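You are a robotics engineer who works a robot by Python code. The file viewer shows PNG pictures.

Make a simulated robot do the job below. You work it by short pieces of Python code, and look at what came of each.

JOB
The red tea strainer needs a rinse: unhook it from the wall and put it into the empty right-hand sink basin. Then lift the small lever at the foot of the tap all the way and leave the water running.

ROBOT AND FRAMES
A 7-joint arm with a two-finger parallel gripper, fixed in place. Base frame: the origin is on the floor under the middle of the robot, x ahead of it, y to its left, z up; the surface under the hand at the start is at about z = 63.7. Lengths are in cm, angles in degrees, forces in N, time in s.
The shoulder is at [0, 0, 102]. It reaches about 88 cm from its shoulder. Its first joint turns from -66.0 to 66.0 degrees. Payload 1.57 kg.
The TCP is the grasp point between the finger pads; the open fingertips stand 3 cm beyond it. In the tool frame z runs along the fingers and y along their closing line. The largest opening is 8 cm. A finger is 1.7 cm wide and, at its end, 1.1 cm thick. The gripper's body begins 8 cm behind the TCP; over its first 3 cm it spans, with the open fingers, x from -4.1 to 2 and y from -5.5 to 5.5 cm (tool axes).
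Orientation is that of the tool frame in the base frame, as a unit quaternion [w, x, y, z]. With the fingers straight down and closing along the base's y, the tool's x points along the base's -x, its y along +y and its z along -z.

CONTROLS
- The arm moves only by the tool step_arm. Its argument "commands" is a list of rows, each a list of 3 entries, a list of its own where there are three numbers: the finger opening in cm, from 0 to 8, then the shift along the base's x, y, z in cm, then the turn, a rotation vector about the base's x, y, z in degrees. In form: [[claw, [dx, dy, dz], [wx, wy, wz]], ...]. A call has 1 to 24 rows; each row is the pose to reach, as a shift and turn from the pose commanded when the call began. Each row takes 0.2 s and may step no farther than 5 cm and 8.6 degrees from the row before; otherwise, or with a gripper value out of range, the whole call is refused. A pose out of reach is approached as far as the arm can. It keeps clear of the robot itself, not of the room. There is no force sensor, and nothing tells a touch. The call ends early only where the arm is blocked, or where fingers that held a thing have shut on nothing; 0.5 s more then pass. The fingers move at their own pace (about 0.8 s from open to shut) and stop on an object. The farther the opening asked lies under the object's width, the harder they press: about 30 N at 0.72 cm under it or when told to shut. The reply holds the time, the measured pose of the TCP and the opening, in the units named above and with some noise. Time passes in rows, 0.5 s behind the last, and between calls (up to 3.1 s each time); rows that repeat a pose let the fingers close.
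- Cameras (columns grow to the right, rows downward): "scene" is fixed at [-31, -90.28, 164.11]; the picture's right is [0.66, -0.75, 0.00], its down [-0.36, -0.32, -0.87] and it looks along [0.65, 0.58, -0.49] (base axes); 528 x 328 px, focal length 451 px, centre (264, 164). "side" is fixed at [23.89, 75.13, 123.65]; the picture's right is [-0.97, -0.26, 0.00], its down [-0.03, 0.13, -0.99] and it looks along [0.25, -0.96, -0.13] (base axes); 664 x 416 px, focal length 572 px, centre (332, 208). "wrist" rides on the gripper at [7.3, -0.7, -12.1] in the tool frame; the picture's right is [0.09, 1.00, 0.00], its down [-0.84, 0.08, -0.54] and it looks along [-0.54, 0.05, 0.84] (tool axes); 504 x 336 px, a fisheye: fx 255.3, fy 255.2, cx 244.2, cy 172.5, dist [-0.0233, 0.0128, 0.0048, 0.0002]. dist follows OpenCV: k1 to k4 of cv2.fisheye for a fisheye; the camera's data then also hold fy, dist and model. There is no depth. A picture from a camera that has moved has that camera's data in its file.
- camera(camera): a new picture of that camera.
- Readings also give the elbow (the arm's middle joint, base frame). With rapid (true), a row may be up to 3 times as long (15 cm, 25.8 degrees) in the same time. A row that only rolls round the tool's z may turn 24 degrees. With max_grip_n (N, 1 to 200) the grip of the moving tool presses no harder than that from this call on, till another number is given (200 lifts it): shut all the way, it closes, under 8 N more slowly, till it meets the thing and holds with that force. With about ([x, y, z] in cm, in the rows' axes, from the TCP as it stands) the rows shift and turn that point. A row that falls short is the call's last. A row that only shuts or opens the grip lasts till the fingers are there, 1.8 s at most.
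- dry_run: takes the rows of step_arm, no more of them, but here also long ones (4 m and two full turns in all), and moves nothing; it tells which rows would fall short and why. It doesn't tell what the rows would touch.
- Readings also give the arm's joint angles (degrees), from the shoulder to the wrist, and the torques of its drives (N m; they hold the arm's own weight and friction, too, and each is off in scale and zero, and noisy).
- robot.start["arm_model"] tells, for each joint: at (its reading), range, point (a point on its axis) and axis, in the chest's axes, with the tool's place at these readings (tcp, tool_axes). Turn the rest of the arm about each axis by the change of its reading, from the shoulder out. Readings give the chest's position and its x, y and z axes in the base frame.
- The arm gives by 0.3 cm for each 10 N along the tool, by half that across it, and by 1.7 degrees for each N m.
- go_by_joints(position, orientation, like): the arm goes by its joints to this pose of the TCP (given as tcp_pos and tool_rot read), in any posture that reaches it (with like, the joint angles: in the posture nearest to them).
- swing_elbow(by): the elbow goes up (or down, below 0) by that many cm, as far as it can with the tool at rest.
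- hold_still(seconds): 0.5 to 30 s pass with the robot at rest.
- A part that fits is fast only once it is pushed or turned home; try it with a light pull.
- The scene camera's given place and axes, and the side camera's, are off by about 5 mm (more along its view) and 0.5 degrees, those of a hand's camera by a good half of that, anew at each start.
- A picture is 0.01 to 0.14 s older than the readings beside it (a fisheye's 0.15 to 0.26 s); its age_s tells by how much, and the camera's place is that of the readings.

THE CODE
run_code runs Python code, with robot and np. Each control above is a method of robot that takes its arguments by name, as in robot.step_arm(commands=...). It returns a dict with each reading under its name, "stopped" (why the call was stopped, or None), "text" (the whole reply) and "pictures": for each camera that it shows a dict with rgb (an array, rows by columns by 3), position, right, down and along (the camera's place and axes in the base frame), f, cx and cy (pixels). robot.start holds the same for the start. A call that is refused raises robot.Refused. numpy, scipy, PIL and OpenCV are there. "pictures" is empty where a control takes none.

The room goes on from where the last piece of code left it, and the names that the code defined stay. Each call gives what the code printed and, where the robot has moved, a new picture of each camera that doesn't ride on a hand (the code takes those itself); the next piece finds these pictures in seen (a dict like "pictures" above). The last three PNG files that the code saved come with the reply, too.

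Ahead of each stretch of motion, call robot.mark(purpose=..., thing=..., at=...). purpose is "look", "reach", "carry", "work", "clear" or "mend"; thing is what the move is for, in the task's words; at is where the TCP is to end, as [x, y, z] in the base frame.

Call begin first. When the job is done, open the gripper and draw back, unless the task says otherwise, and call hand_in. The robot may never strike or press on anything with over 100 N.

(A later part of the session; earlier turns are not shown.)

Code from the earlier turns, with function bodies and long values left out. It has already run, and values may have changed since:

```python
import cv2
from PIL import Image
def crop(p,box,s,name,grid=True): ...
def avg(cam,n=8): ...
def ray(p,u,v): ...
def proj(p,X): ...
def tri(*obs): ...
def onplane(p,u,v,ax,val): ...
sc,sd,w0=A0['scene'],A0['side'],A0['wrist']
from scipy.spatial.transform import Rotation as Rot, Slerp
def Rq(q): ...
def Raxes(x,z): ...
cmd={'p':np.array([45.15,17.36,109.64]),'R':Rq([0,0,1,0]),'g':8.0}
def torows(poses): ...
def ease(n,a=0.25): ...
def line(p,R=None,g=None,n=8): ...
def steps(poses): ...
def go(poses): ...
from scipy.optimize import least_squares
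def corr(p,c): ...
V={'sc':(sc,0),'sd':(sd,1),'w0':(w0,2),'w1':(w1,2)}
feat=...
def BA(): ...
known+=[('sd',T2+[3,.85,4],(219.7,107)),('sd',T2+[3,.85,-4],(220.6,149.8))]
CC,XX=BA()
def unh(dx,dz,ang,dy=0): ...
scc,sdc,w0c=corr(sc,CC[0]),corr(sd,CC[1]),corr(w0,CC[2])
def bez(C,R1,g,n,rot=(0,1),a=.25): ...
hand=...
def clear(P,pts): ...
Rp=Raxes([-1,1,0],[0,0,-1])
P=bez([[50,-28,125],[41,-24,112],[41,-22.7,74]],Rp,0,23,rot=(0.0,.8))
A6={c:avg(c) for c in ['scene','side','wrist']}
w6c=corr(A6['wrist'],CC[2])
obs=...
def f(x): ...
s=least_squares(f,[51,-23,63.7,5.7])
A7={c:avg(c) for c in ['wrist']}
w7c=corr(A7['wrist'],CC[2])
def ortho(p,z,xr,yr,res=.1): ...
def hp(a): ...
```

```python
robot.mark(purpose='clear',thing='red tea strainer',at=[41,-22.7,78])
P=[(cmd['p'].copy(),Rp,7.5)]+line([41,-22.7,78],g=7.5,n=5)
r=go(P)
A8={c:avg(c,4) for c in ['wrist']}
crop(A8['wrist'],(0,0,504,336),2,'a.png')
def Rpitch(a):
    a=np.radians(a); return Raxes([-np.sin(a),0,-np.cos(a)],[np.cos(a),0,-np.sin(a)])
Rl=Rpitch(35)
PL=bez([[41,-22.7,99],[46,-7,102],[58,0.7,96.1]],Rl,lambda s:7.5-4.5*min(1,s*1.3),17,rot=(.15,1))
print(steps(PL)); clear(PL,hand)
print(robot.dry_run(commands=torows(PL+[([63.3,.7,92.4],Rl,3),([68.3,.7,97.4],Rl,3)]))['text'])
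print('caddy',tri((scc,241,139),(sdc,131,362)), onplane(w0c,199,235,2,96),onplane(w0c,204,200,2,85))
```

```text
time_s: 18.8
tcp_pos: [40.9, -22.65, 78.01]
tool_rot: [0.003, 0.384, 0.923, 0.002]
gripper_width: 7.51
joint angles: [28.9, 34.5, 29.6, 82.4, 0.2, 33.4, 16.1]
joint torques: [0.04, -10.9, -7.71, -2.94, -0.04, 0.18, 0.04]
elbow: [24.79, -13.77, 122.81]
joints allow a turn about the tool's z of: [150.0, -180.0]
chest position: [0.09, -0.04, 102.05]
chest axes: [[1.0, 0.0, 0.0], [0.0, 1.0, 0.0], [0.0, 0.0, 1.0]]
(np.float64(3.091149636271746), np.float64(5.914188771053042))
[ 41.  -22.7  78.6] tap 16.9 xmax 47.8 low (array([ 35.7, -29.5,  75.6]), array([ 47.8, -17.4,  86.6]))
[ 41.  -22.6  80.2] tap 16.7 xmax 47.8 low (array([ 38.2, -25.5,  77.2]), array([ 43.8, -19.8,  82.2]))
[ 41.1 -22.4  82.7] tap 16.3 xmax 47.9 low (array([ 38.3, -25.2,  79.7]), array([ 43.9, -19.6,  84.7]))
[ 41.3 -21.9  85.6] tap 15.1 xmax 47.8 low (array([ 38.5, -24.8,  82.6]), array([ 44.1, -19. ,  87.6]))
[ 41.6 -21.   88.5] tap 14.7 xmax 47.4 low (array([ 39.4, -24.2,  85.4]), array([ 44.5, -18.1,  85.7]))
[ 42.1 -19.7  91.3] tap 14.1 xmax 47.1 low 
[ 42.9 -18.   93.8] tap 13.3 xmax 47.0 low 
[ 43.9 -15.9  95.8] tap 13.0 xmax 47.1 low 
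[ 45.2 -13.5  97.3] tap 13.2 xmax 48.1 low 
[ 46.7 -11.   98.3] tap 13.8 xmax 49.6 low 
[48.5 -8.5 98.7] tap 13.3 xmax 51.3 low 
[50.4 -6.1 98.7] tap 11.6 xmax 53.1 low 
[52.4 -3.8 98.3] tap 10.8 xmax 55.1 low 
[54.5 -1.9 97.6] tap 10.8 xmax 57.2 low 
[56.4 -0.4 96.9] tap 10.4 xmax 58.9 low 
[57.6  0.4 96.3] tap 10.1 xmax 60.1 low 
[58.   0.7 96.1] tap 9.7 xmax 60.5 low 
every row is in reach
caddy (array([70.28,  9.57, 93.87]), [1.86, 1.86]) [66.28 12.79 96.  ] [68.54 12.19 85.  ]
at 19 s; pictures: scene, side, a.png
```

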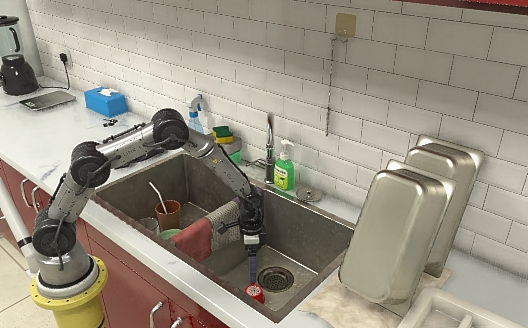

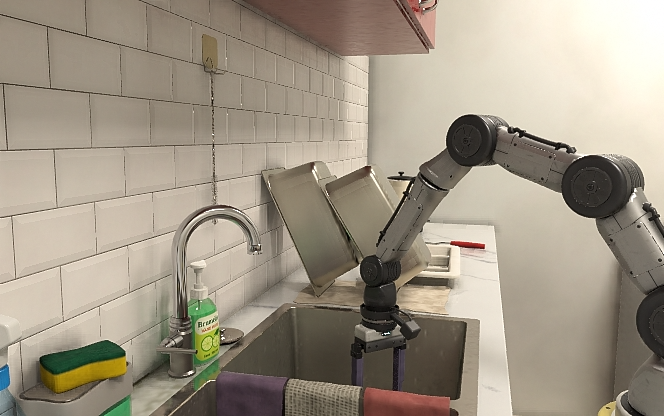

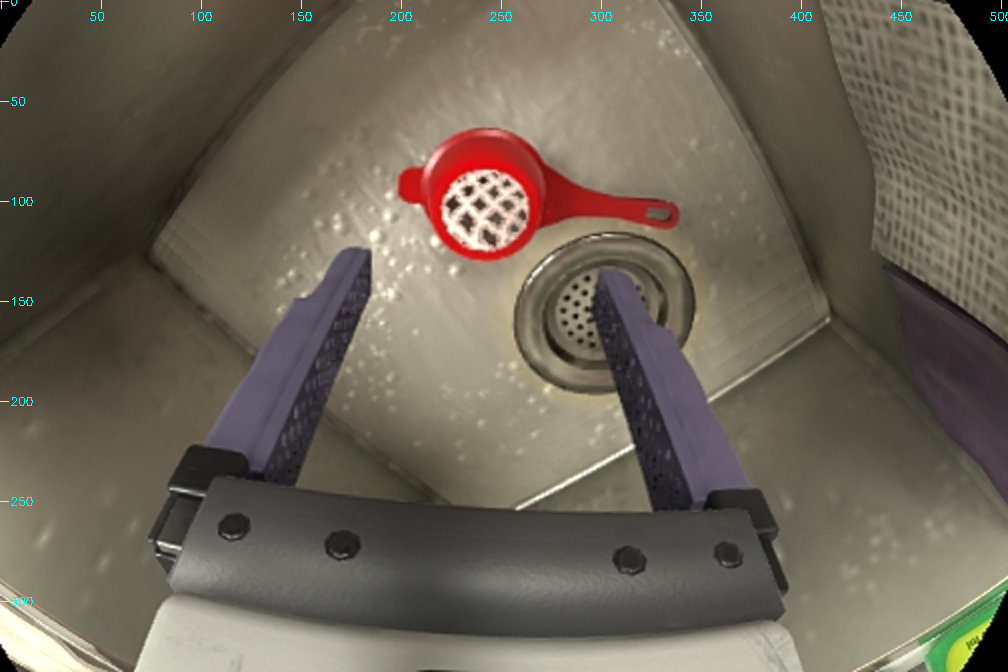

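```python
def Rplane(p,a,roll=0):
    return Rot.from_euler('z',np.arctan2(p[1],p[0]))*Rpitch(a)*Rot.from_euler('z',roll,degrees=True)
roll0=(Rplane(cmd['p'],90).inv()*cmd['R']).as_rotvec(degrees=True)[2]; print(roll0)
ss=ease(17); P=[]
for (p,R,g),s in zip(PL,ss):
    u=np.clip((s-.15)/.85,0,1); P.append((p,Rplane(p,90-55*u,roll0*(1-u)),g))
print(steps(P))
assert min((p+R.apply(hand))[:,2].min() for p,R,g in P if p[1]>-17)>90
d=robot.dry_run(commands=torows(P))['text']; print(d)
assert 'every row' in d
robot.mark(purpose='reach',thing='small lever at the foot of the tap',at=[63.3,0.7,92.4])
r=go(P)
A9={c:avg(c) for c in ['scene','side','wrist']}
crop(A9['wrist'],(0,0,504,336),2,'a.png')
crop(A9['wrist'],(150,50,300,190),7,'b.png')
crop(A9['side'],(140,260,300,390),6,'c.png')
```

```text
16.028519253297347
(np.float64(3.091149636271746), np.float64(6.567937147099992))
every row is in reach
time_s: 22.6
tcp_pos: [58.14, 0.76, 96.17]
tool_rot: [0.463, -0.006, 0.886, 0.004]
gripper_width: 3.11
joint angles: [-0.6, 14.4, 33.4, 95.3, -0.5, -18.3, 0.5]
joint torques: [-0.41, -9.29, -8.13, -3.99, 0.04, -0.66, 0.03]
elbow: [20.09, 0.41, 130.37]
joints allow a turn about the tool's z of: [170.0, -170.0]
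chest position: [0.09, -0.04, 102.05]
chest axes: [[1.0, 0.0, 0.0], [0.0, 1.0, 0.0], [0.0, 0.0, 1.0]]
at 23 s; pictures: scene, side, a.png, b.png, c.png
```

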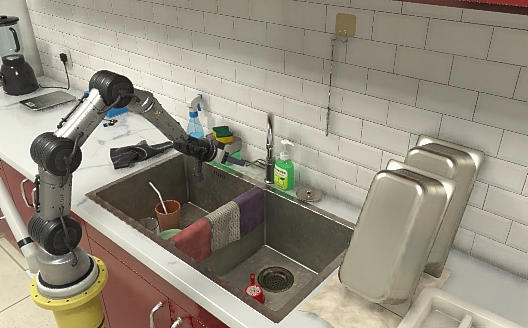

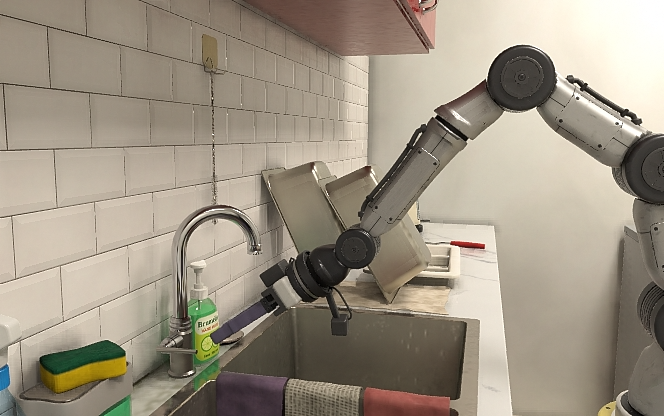

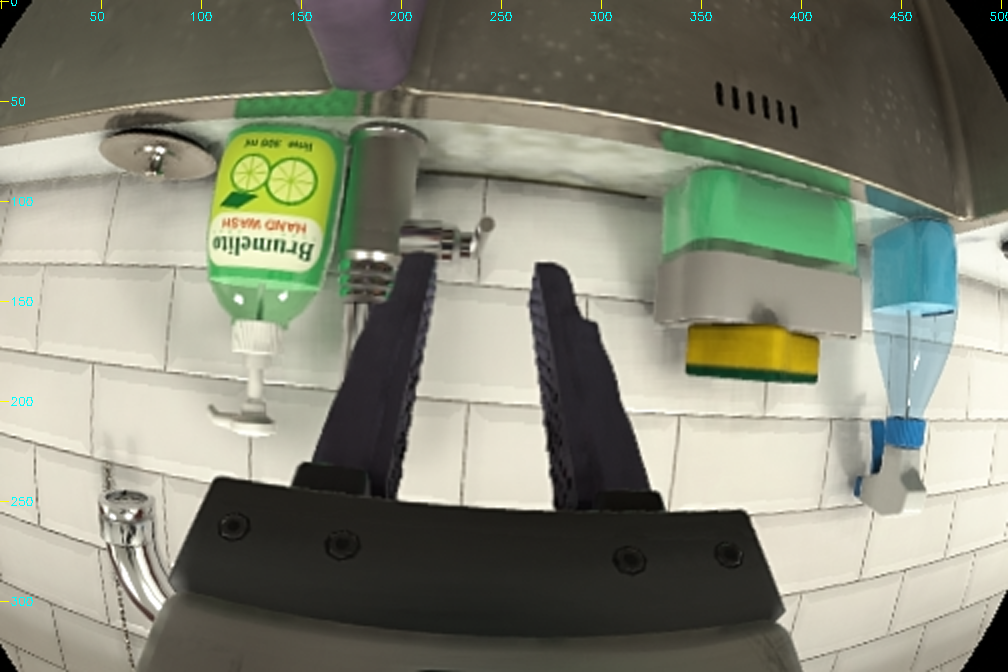

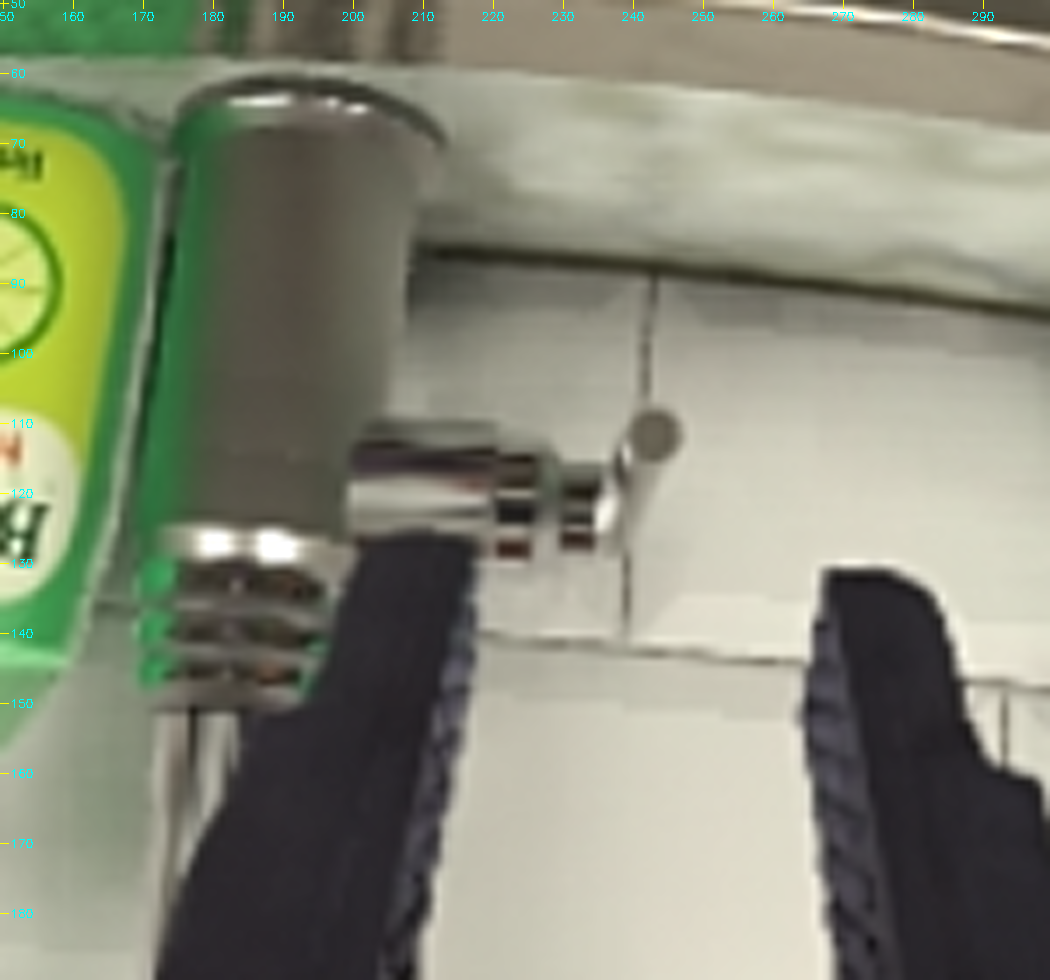

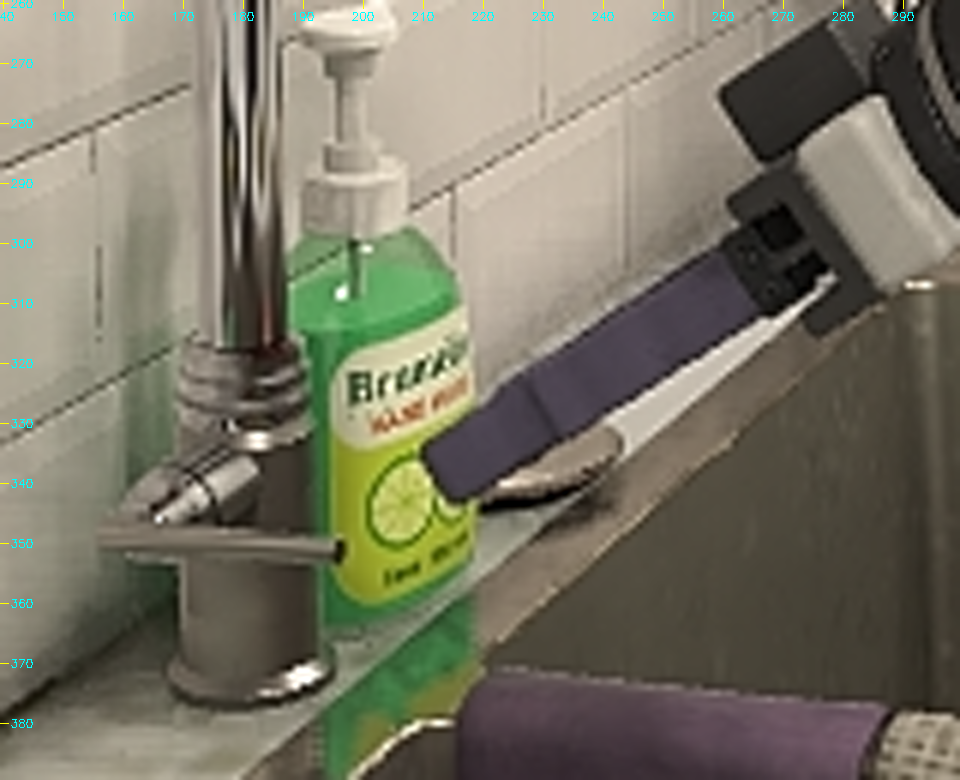

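```python
w9=A9['wrist']; V['w9']=(w9,2)
feat['ltip']['w9']=(243.2,111.8); feat['ltip']['sd']=(196.2,351.3)
feat['pump']['w9']=(129,215); feat['plug']['w9']=(78,86); feat['spout']['w9']=(62.5,248.5)
T9=np.array(r['tcp_pos']); R9=Rq(r['tool_rot'])
known+=[('sd',T9+R9.apply([0,2.4,3]),(212,339.5))]
CC,XX=BA()
scc,sdc,w9c=corr(sc,CC[0]),corr(sd,CC[1]),corr(w9,CC[2])
print('tip',tri((w9c,243.2,111.8),(sdc,196.2,351.3)))
print('back',tri((w9c,238,124),(sdc,156,348.5)))
print('hubring',tri((w9c,220,120.3),(sdc,169.5,343.8)))
print('body',tri((w9c,182.5,150),(sdc,180,316)))
print('fingers',[proj(w9c,T9+R9.apply([.85,y,3])).round(1) for y in (-1.55,1.55)],proj(sdc,T9+R9.apply([0,2.4,3])))
```

```text
[[ 0.26  0.12 -0.06  0.32  0.24  0.59]
 [ 0.12  0.28  0.45  0.22 -0.14 -0.18]
 [ 0.16  0.01 -0.25 -0.45  0.31 -0.77]] rms 0.8
mesh [ 71.21 -27.43 124.47]
top [ 73.98 -27.39 135.56]
tab [ 74.63 -27.55 120.01]
brush [ 73.35 -24.45 106.56]
plate [ 74.99 -26.55 138.99]
ltip [64.38  0.94 91.3 ]
collar [70.06 -4.58 94.48]
spout [ 60.37 -12.5  103.61]
pump [ 69.94 -10.26 101.83]
plug [ 70.52 -20.21  87.03]
sinkc [ 23.72 -45.76  85.08]
hooktip [ 72.12 -27.47 135.67]
hookbend [ 72.62 -27.46 134.83]
slot0 [ 73.89 -27.44 134.98]
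slot1 [ 73.98 -27.53 133.51]
wire [ 74.85 -26.61 137.82]
tile [ 74.92 -20.44 121.62]
tile2 [ 75.4  -34.8  121.76]
tip (array([64.39,  0.93, 91.31]), [0.03, 0.03])
back (array([71.24,  0.78, 90.94]), [0.08, 0.08])
hubring (array([70.11, -1.19, 91.02]), [0.13, 0.13])
body (array([70.26, -4.82, 94.4 ]), [0.06, 0.06])
fingers [array([218.4, 129. ]), array([265.7, 133.6])] [212.15433949 338.7033834 ]
at 23 s; pictures: none, as the robot has not moved
```

```python
piv=np.array([70.15,0.88,91.0]); Rl=cmd['R']
def lev(a,rad=4.9,R=None,g=0):
    R=Rl if R is None else R; a=np.radians(a)
    return (piv+rad*np.array([-np.cos(a),0,np.sin(a)])-R.apply([0,0,2.2]),R,g)
p=lev(2.5)[0]; print(p)
robot.mark(purpose='reach',thing='small lever at the foot of the tap',at=[float(a) for a in p])
r=go(line(p,g=2.2,n=6))
A10={c:avg(c) for c in ['side','wrist']}
crop(A10['wrist'],(170,90,310,200),7,'b.png')
crop(A10['side'],(140,290,260,390),8,'c.png')
```

```text
[63.45266045  0.85825168 92.47560316]
time_s: 24.1
tcp_pos: [63.47, 0.89, 92.48]
tool_rot: [0.463, -0.006, 0.886, 0.004]
gripper_width: 2.2
joint angles: [-0.8, 25.7, 31.8, 84.4, -0.2, -17.1, 0.2]
joint torques: [-0.51, -11.1, -8.4, -3.87, 0.08, -0.79, -0.04]
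elbow: [24.93, 0.29, 126.15]
joints allow a turn about the tool's z of: [170.0, -170.0]
chest position: [0.09, -0.04, 102.05]
chest axes: [[1.0, 0.0, 0.0], [0.0, 1.0, 0.0], [0.0, 0.0, 1.0]]
at 24 s; pictures: scene, side, b.png, c.png
```

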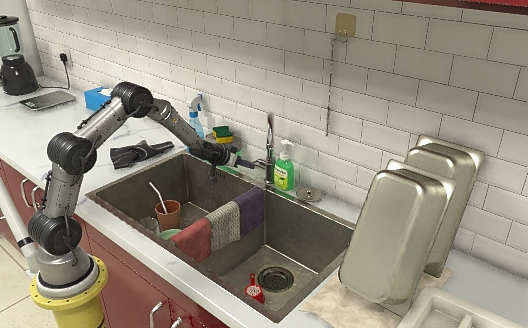

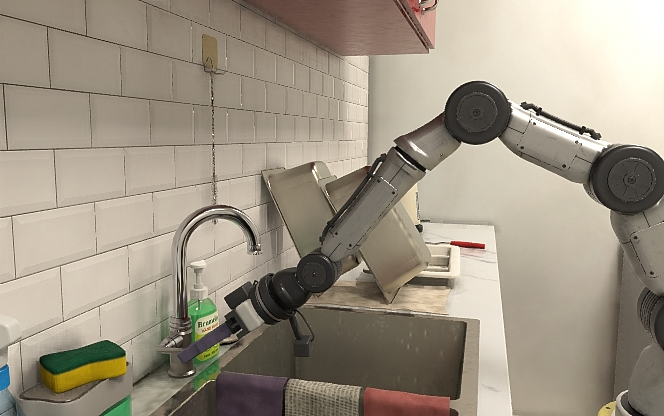

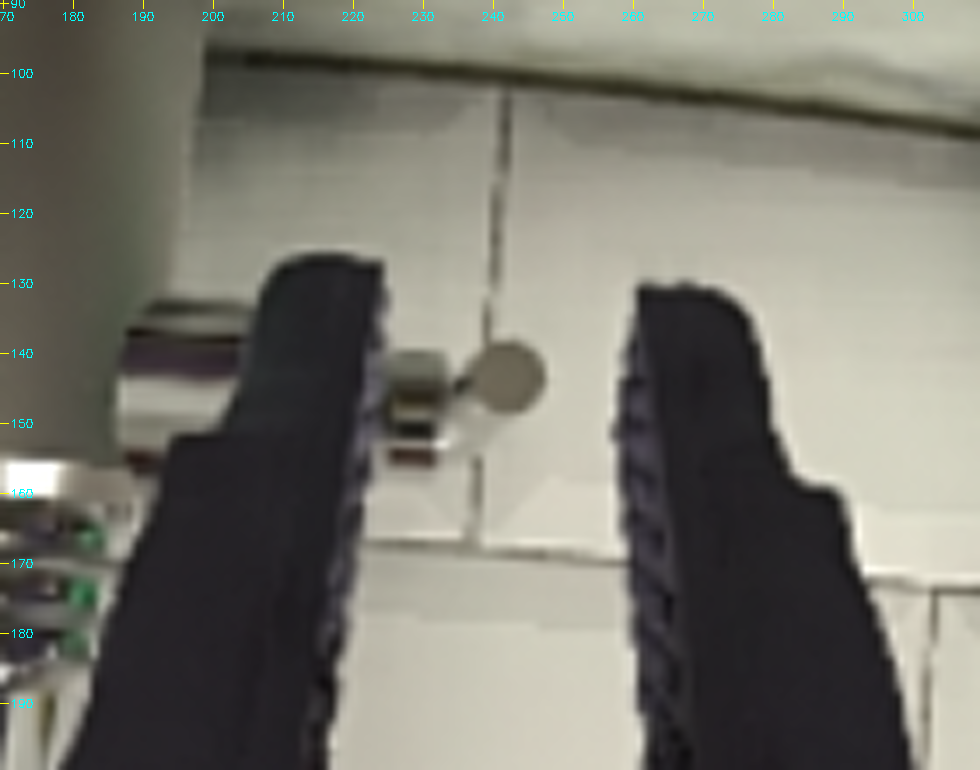

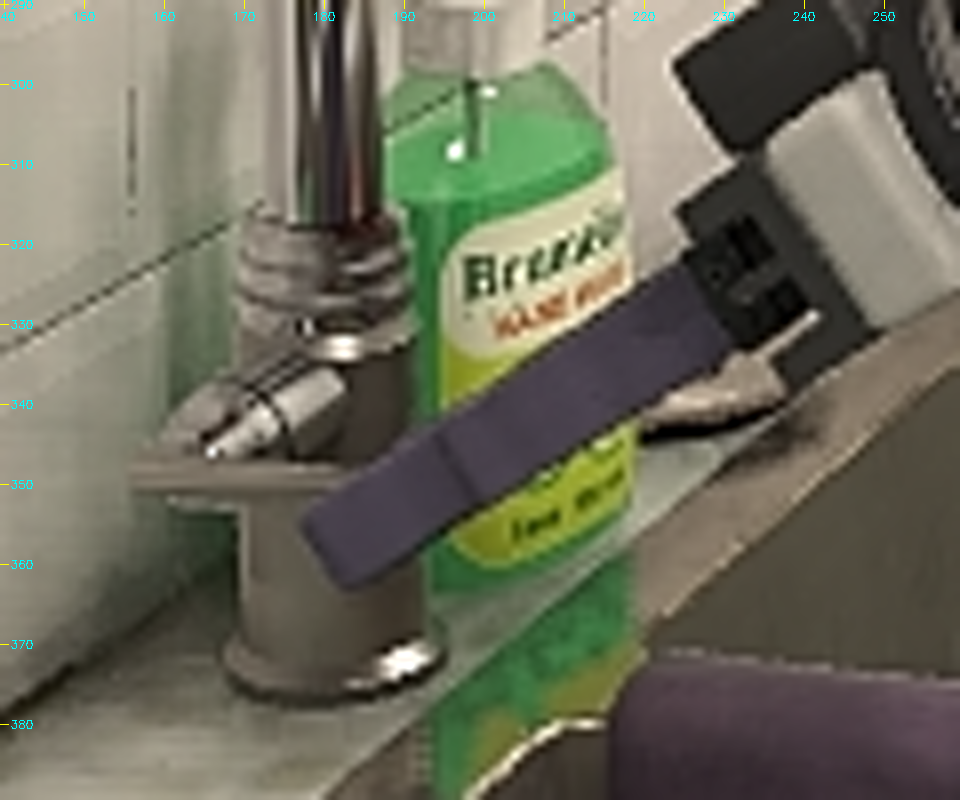

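```python
def look(tag=None):
    A={c:avg(c,5) for c in ['side','wrist']}
    crop(A['wrist'],(0,0,504,336),2,'a.png')
    crop(A['wrist'],(170,50,310,200),6,'b.png')
    crop(A['side'],(140,285,260,385),8,'c.png'); return A
robot.mark(purpose='work',thing='small lever at the foot of the tap',at=[float(a) for a in lev(35)[0]])
P=[lev(2.5)]+[lev(2.5+32.5*s) for s in ease(6)]
r=robot.step_arm(commands=torows(P),max_grip_n=10); print(r['text'],r['stopped'])
if r['stopped'] is None: cmd.update(p=P[-1][0],R=P[-1][1],g=0)
print('aim',P[-1][0].round(2))
A11=look()
```

```text
time_s: 26.8
tcp_pos: [64.15, 0.82, 95.1]
tool_rot: [0.46, -0.005, 0.888, 0.004]
gripper_width: 0.82
joint angles: [-0.8, 24.8, 29.6, 83.2, 0.6, -12.4, -0.5]
joint torques: [-0.34, -13.08, -10.79, -5.87, 0.0, -1.58, -0.05]
elbow: [24.18, 0.54, 127.0]
joints allow a turn about the tool's z of: [170.0, -170.0]
chest position: [0.09, -0.04, 102.05]
chest axes: [[1.0, 0.0, 0.0], [0.0, 1.0, 0.0], [0.0, 0.0, 1.0]] None
aim [64.33  0.86 95.07]
at 27 s; pictures: scene, side, a.png, b.png, c.png
```

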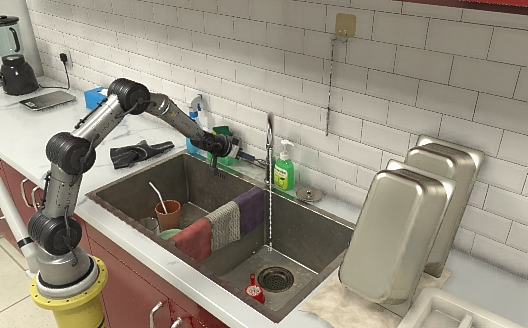

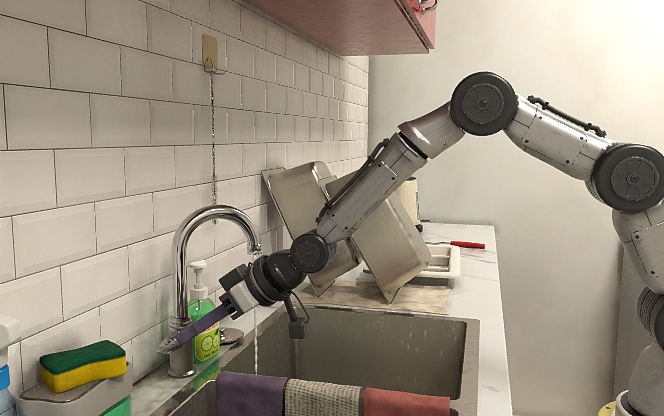

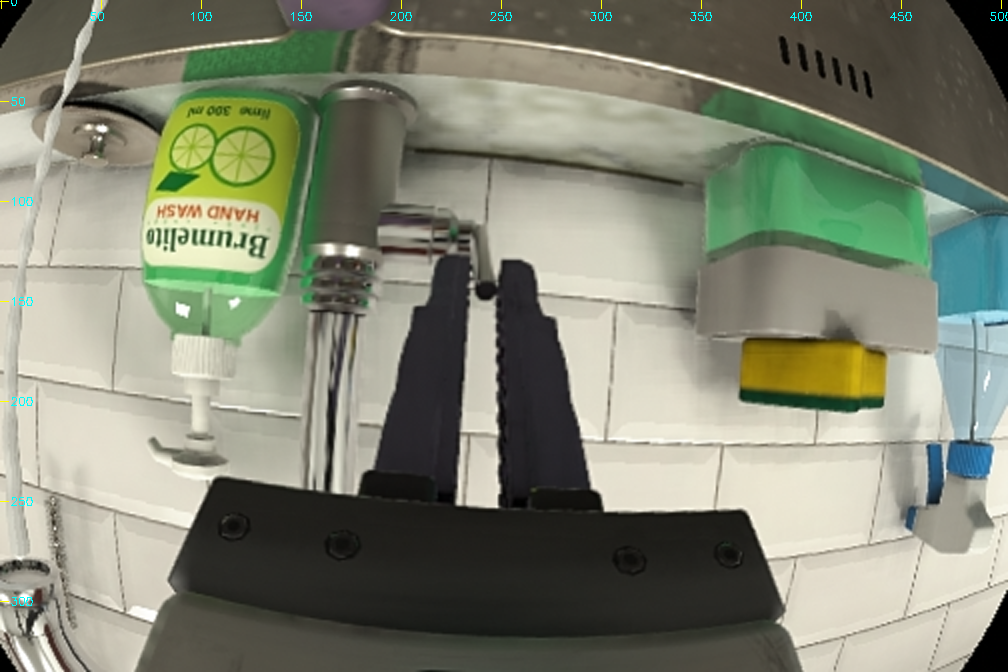

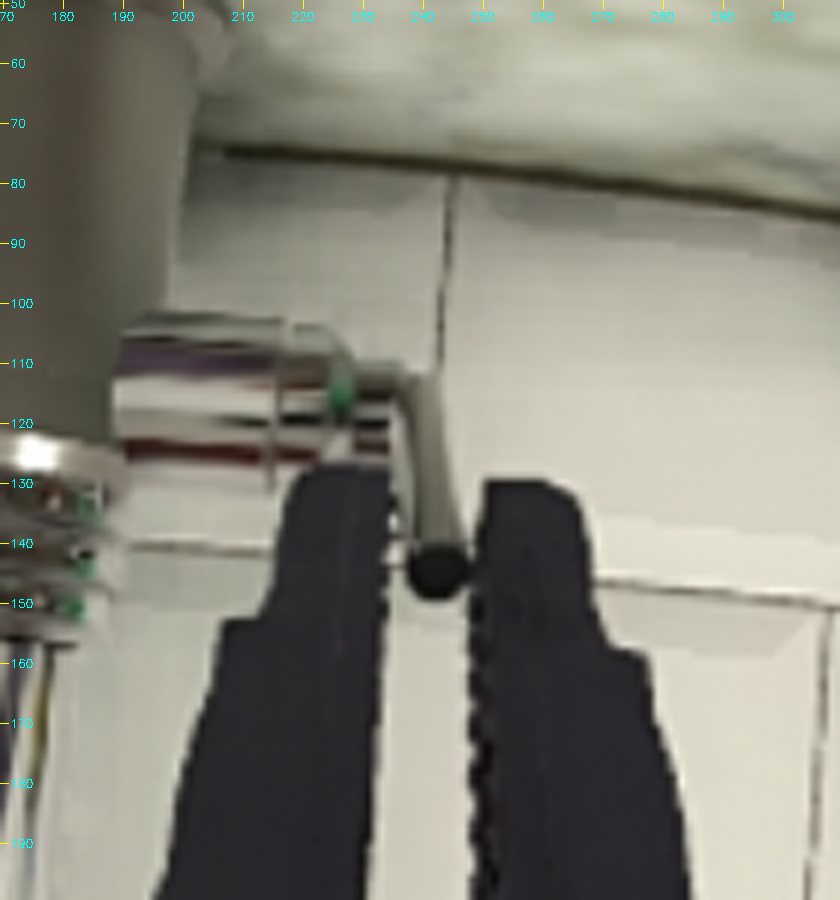

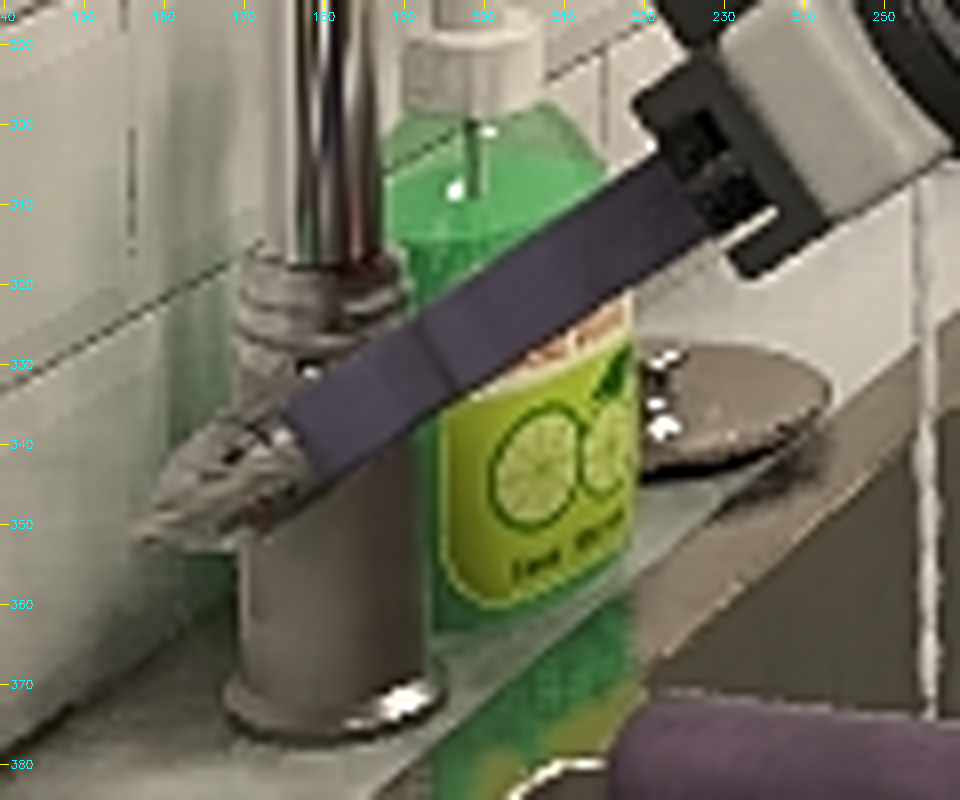

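```python
robot.mark(purpose='work',thing='small lever at the foot of the tap',at=[float(a) for a in lev(56)[0]])
P=[lev(35+21*s) for s in ease(4)]
r=go(P); print('aim',P[-1][0].round(2))
A12=look()
```

```text
time_s: 28.2
tcp_pos: [65.54, 0.88, 96.55]
tool_rot: [0.46, -0.005, 0.888, 0.0]
gripper_width: 0.81
joint angles: [-0.9, 25.9, 27.5, 80.5, 2.5, -8.7, -2.4]
joint torques: [0.23, -10.53, -9.63, -5.04, -0.03, -1.25, 0.04]
elbow: [24.56, 0.1, 127.34]
joints allow a turn about the tool's z of: [170.0, -170.0]
chest position: [0.08, -0.04, 102.05]
chest axes: [[1.0, 0.0, 0.0001], [0.0, 1.0, 0.0], [-0.0001, 0.0, 1.0]]
aim [65.61  0.86 96.32]
at 28 s; pictures: scene, side, a.png, b.png, c.png
```

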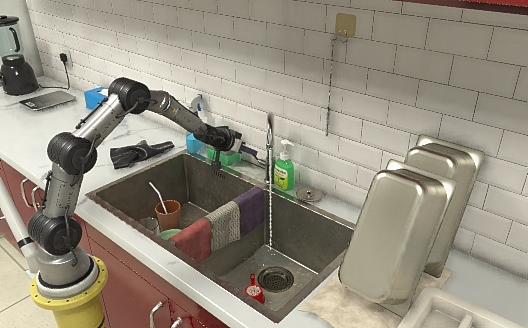

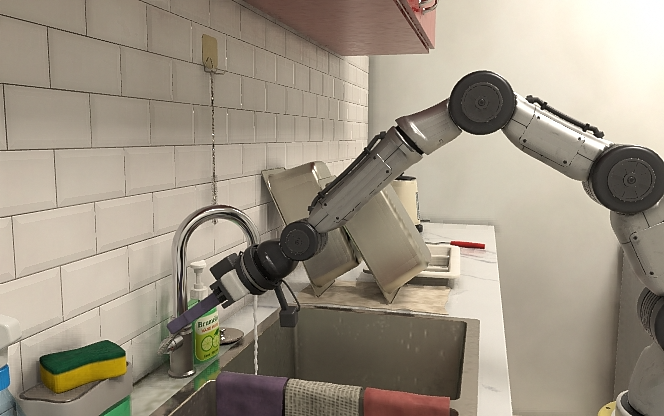

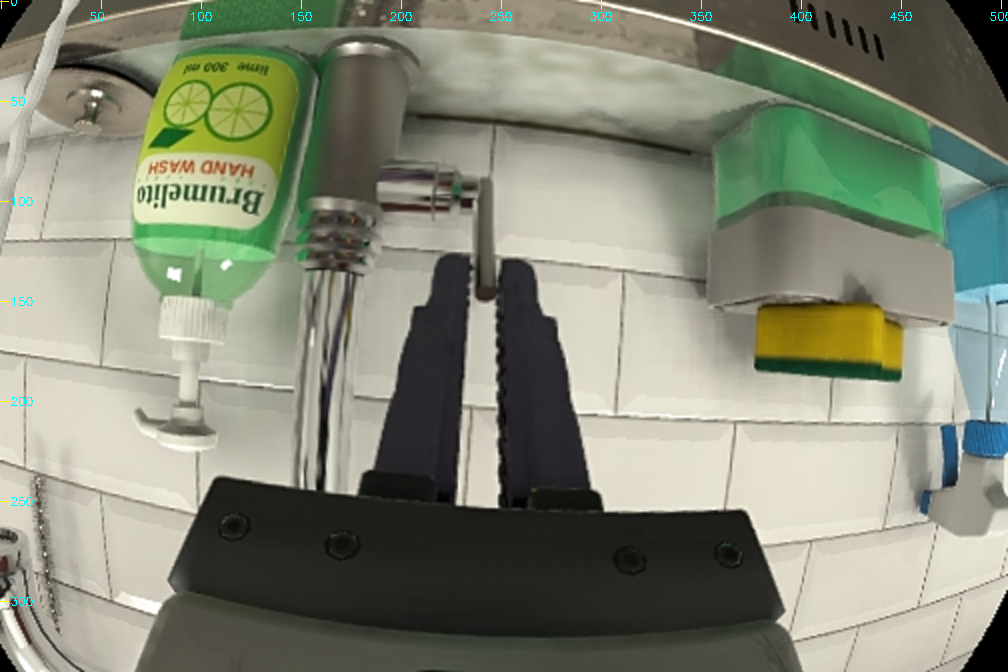

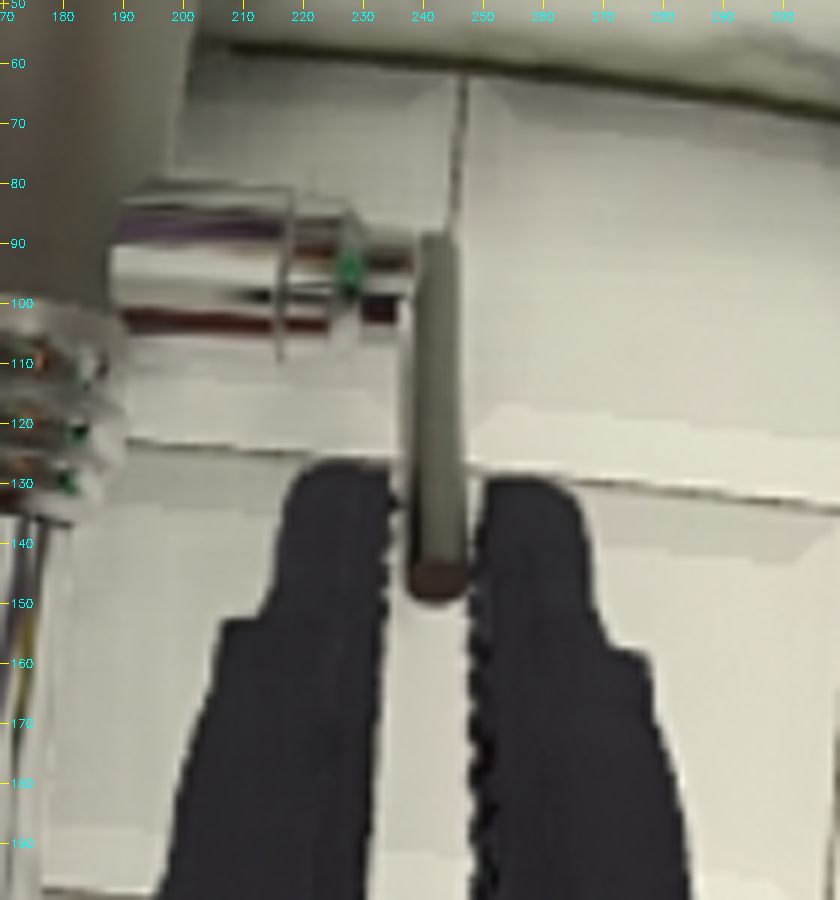

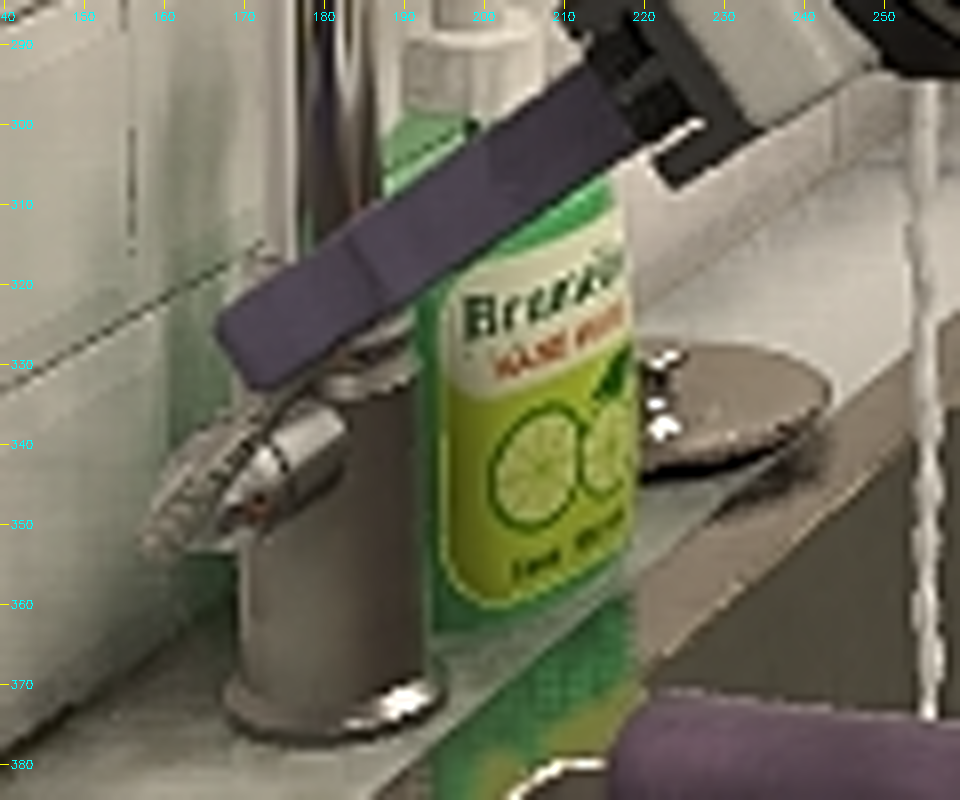

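```python
def levR(a,rad,g=0):
    pit=35+max(0,a-56)*0.17
    return lev(a,rad,Rplane([67,.87],pit),g)
P=[levR(56+21*s,4.95+.2*s) for s in ease(4)]
robot.mark(purpose='work',thing='small lever at the foot of the tap',at=[float(a) for a in P[-1][0]])
r=go(P); print('aim',P[-1][0].round(2))
A13=look()
```

```text
time_s: 29.2
tcp_pos: [67.21, 0.79, 97.51]
tool_rot: [0.431, -0.006, 0.902, 0.002]
gripper_width: 0.81
joint angles: [-0.7, 29.1, 23.6, 75.5, -3.9, 0.6, 3.9]
joint torques: [1.8, -12.2, -10.29, -5.27, -0.06, -1.26, 0.04]
elbow: [25.22, 0.09, 127.04]
joints allow a turn about the tool's z of: [330.0, -330.0]
chest position: [0.09, -0.03, 102.05]
chest axes: [[1.0, 0.0, 0.0], [0.0, 1.0, -0.0001], [0.0, 0.0001, 1.0]]
aim [67.27  0.86 97.39]
at 30 s; pictures: scene, side, a.png, b.png, c.png
```

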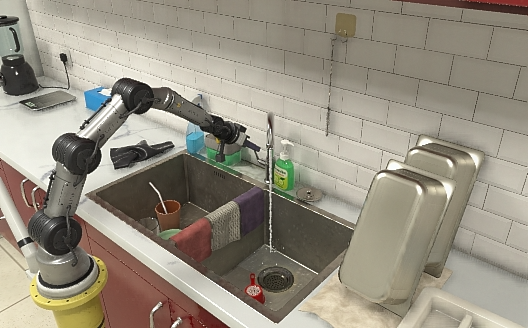

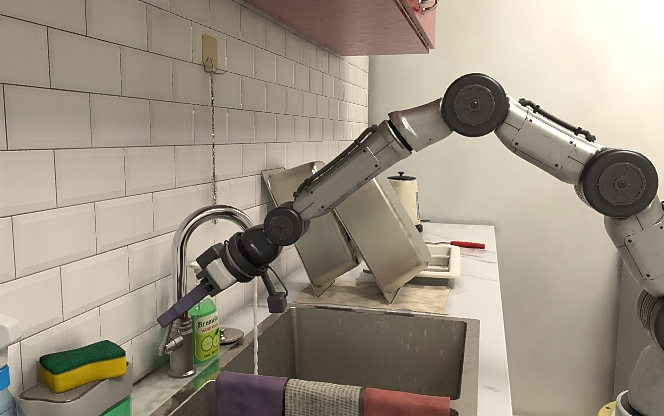

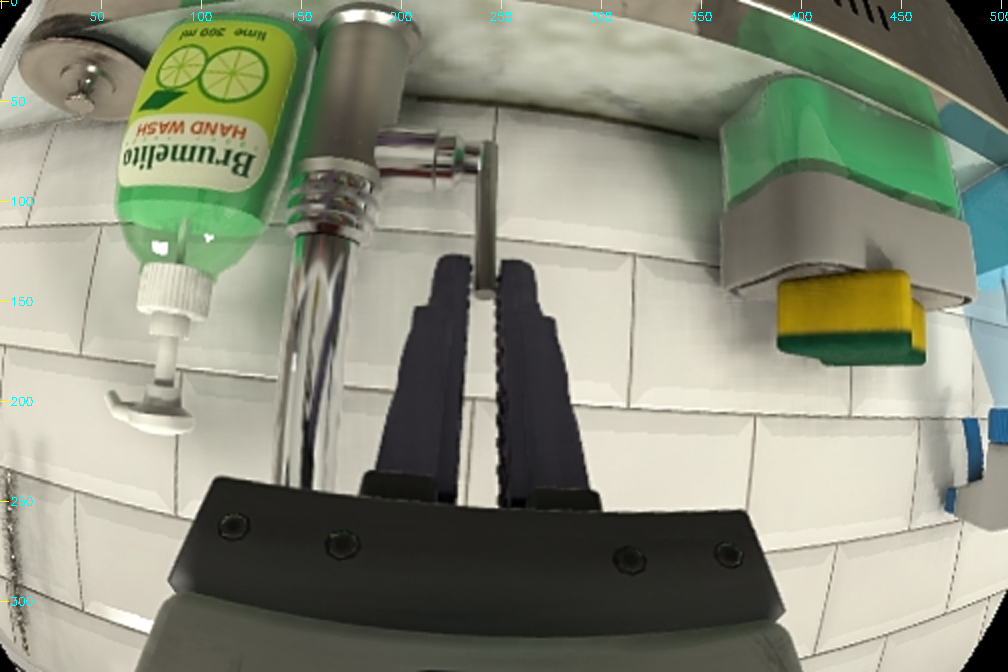

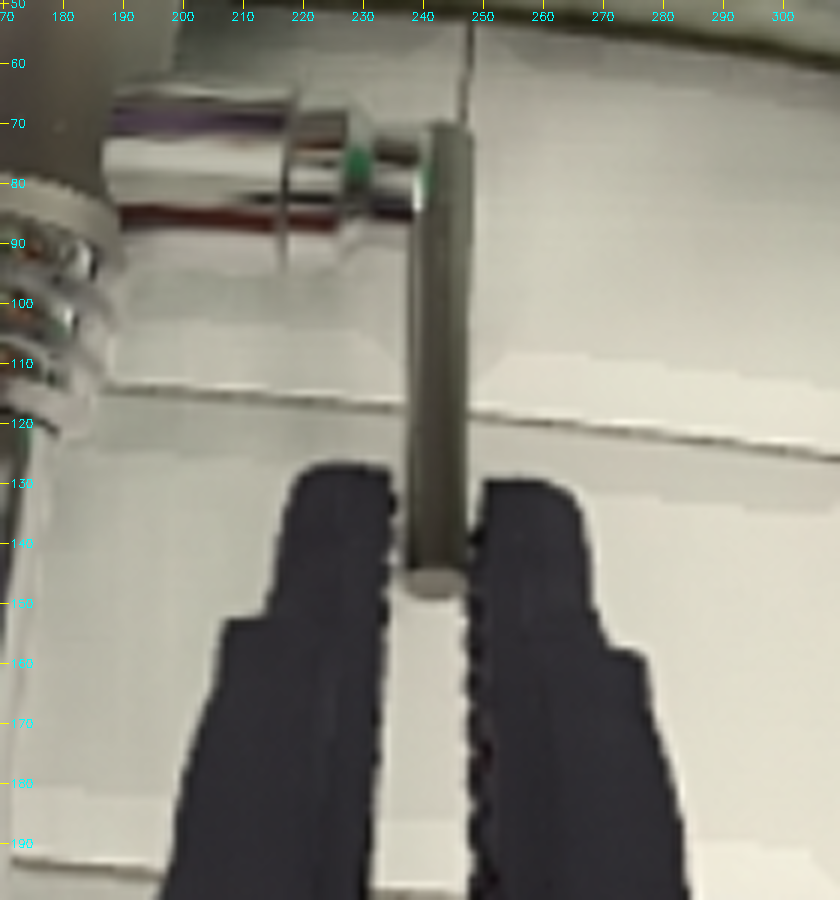

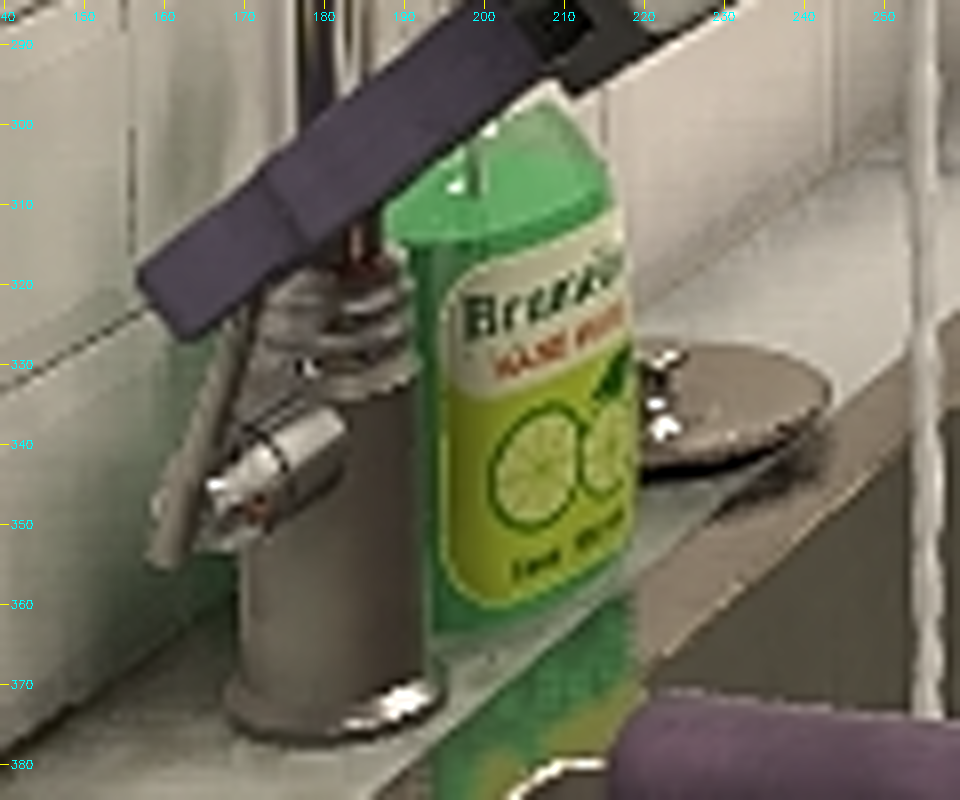

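```python
def ang(a,b):
    A=onplane(sdc,*a,1,.85);B=onplane(sdc,*b,1,.85);d=B-A;return A,B,np.degrees(np.arctan2(d[2],-d[0])).round(1)
print(ang((159.7,355),(171,323.5)),ang((156,348.5),(196.2,351.3)))
def tipang(A,u,v):
    w=corr(A['wrist'],CC[2]); a=np.radians(np.arange(0,110,5.))
    print([(int(round(np.degrees(t))),round(float(proj(w,piv+5.77*np.array([-np.cos(t),0,np.sin(t)]))[1]-v),1)) for t in a])
tipang(A11,242.3,144.7);tipang(A12,242.3,146.3);tipang(A13,242.3,146.7)
```

```text
(array([70.61,  0.85, 90.08]), array([68.5 ,  0.85, 95.23]), np.float64(67.7)) (array([71.2 ,  0.85, 91.05]), array([64.44,  0.85, 91.31]), np.float64(2.2))
[(0, -46.4), (5, -38.4), (10, -30.2), (15, -21.8), (20, -13.5), (25, -5.4), (30, 2.4), (35, 9.8), (40, 16.6), (45, 22.7), (50, 28.2), (55, 32.9), (60, 36.8), (65, 40.1), (70, 42.6), (75, 44.5), (80, 45.7), (85, 46.2), (90, 46.2), (95, 45.7), (100, 44.7), (105, 43.2)]
[(0, -79.8), (5, -71.8), (10, -63.4), (15, -54.7), (20, -45.8), (25, -37.0), (30, -28.4), (35, -20.1), (40, -12.4), (45, -5.2), (50, 1.2), (55, 6.9), (60, 11.9), (65, 16.0), (70, 19.3), (75, 21.9), (80, 23.8), (85, 25.0), (90, 25.5), (95, 25.4), (100, 24.8), (105, 23.7)]
[(0, -108.8), (5, -101.3), (10, -93.1), (15, -84.3), (20, -75.2), (25, -65.8), (30, -56.4), (35, -47.1), (40, -38.2), (45, -29.7), (50, -21.9), (55, -14.8), (60, -8.5), (65, -3.0), (70, 1.6), (75, 5.4), (80, 8.4), (85, 10.5), (90, 11.9), (95, 12.7), (100, 12.8), (105, 12.3)]
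at 30 s; pictures: none, as the robot has not moved
```

```python
R13=cmd['R']
def rod(a,rad): a=np.radians(a); return piv+rad*np.array([-np.cos(a),0,np.sin(a)])
off=cmd['p']-rod(68,5.5)
P=[(rod(68+12.5*s,5.5-.1*s)+off,R13,0) for s in ease(3)]
robot.mark(purpose='work',thing='small lever at the foot of the tap',at=[float(a) for a in P[-1][0]])
r=go(P); print('aim',P[-1][0].round(2))
A14=look()
```

```text
time_s: 30.4
tcp_pos: [68.33, 0.93, 97.77]
tool_rot: [0.433, -0.007, 0.901, 0.003]
gripper_width: 0.8
joint angles: [-0.7, 31.7, 21.1, 73.9, -1.8, 2.0, 1.7]
joint torques: [1.35, -11.83, -9.13, -5.21, 0.09, -1.16, 0.0]
elbow: [26.32, 0.23, 126.56]
joints allow a turn about the tool's z of: [330.0, -330.0]
chest position: [0.09, -0.03, 102.05]
chest axes: [[1.0, 0.0, 0.0], [0.0, 1.0, -0.0001], [0.0, 0.0001, 1.0]]
aim [68.44  0.86 97.62]
at 33 s; pictures: scene, side, a.png, b.png, c.png
```

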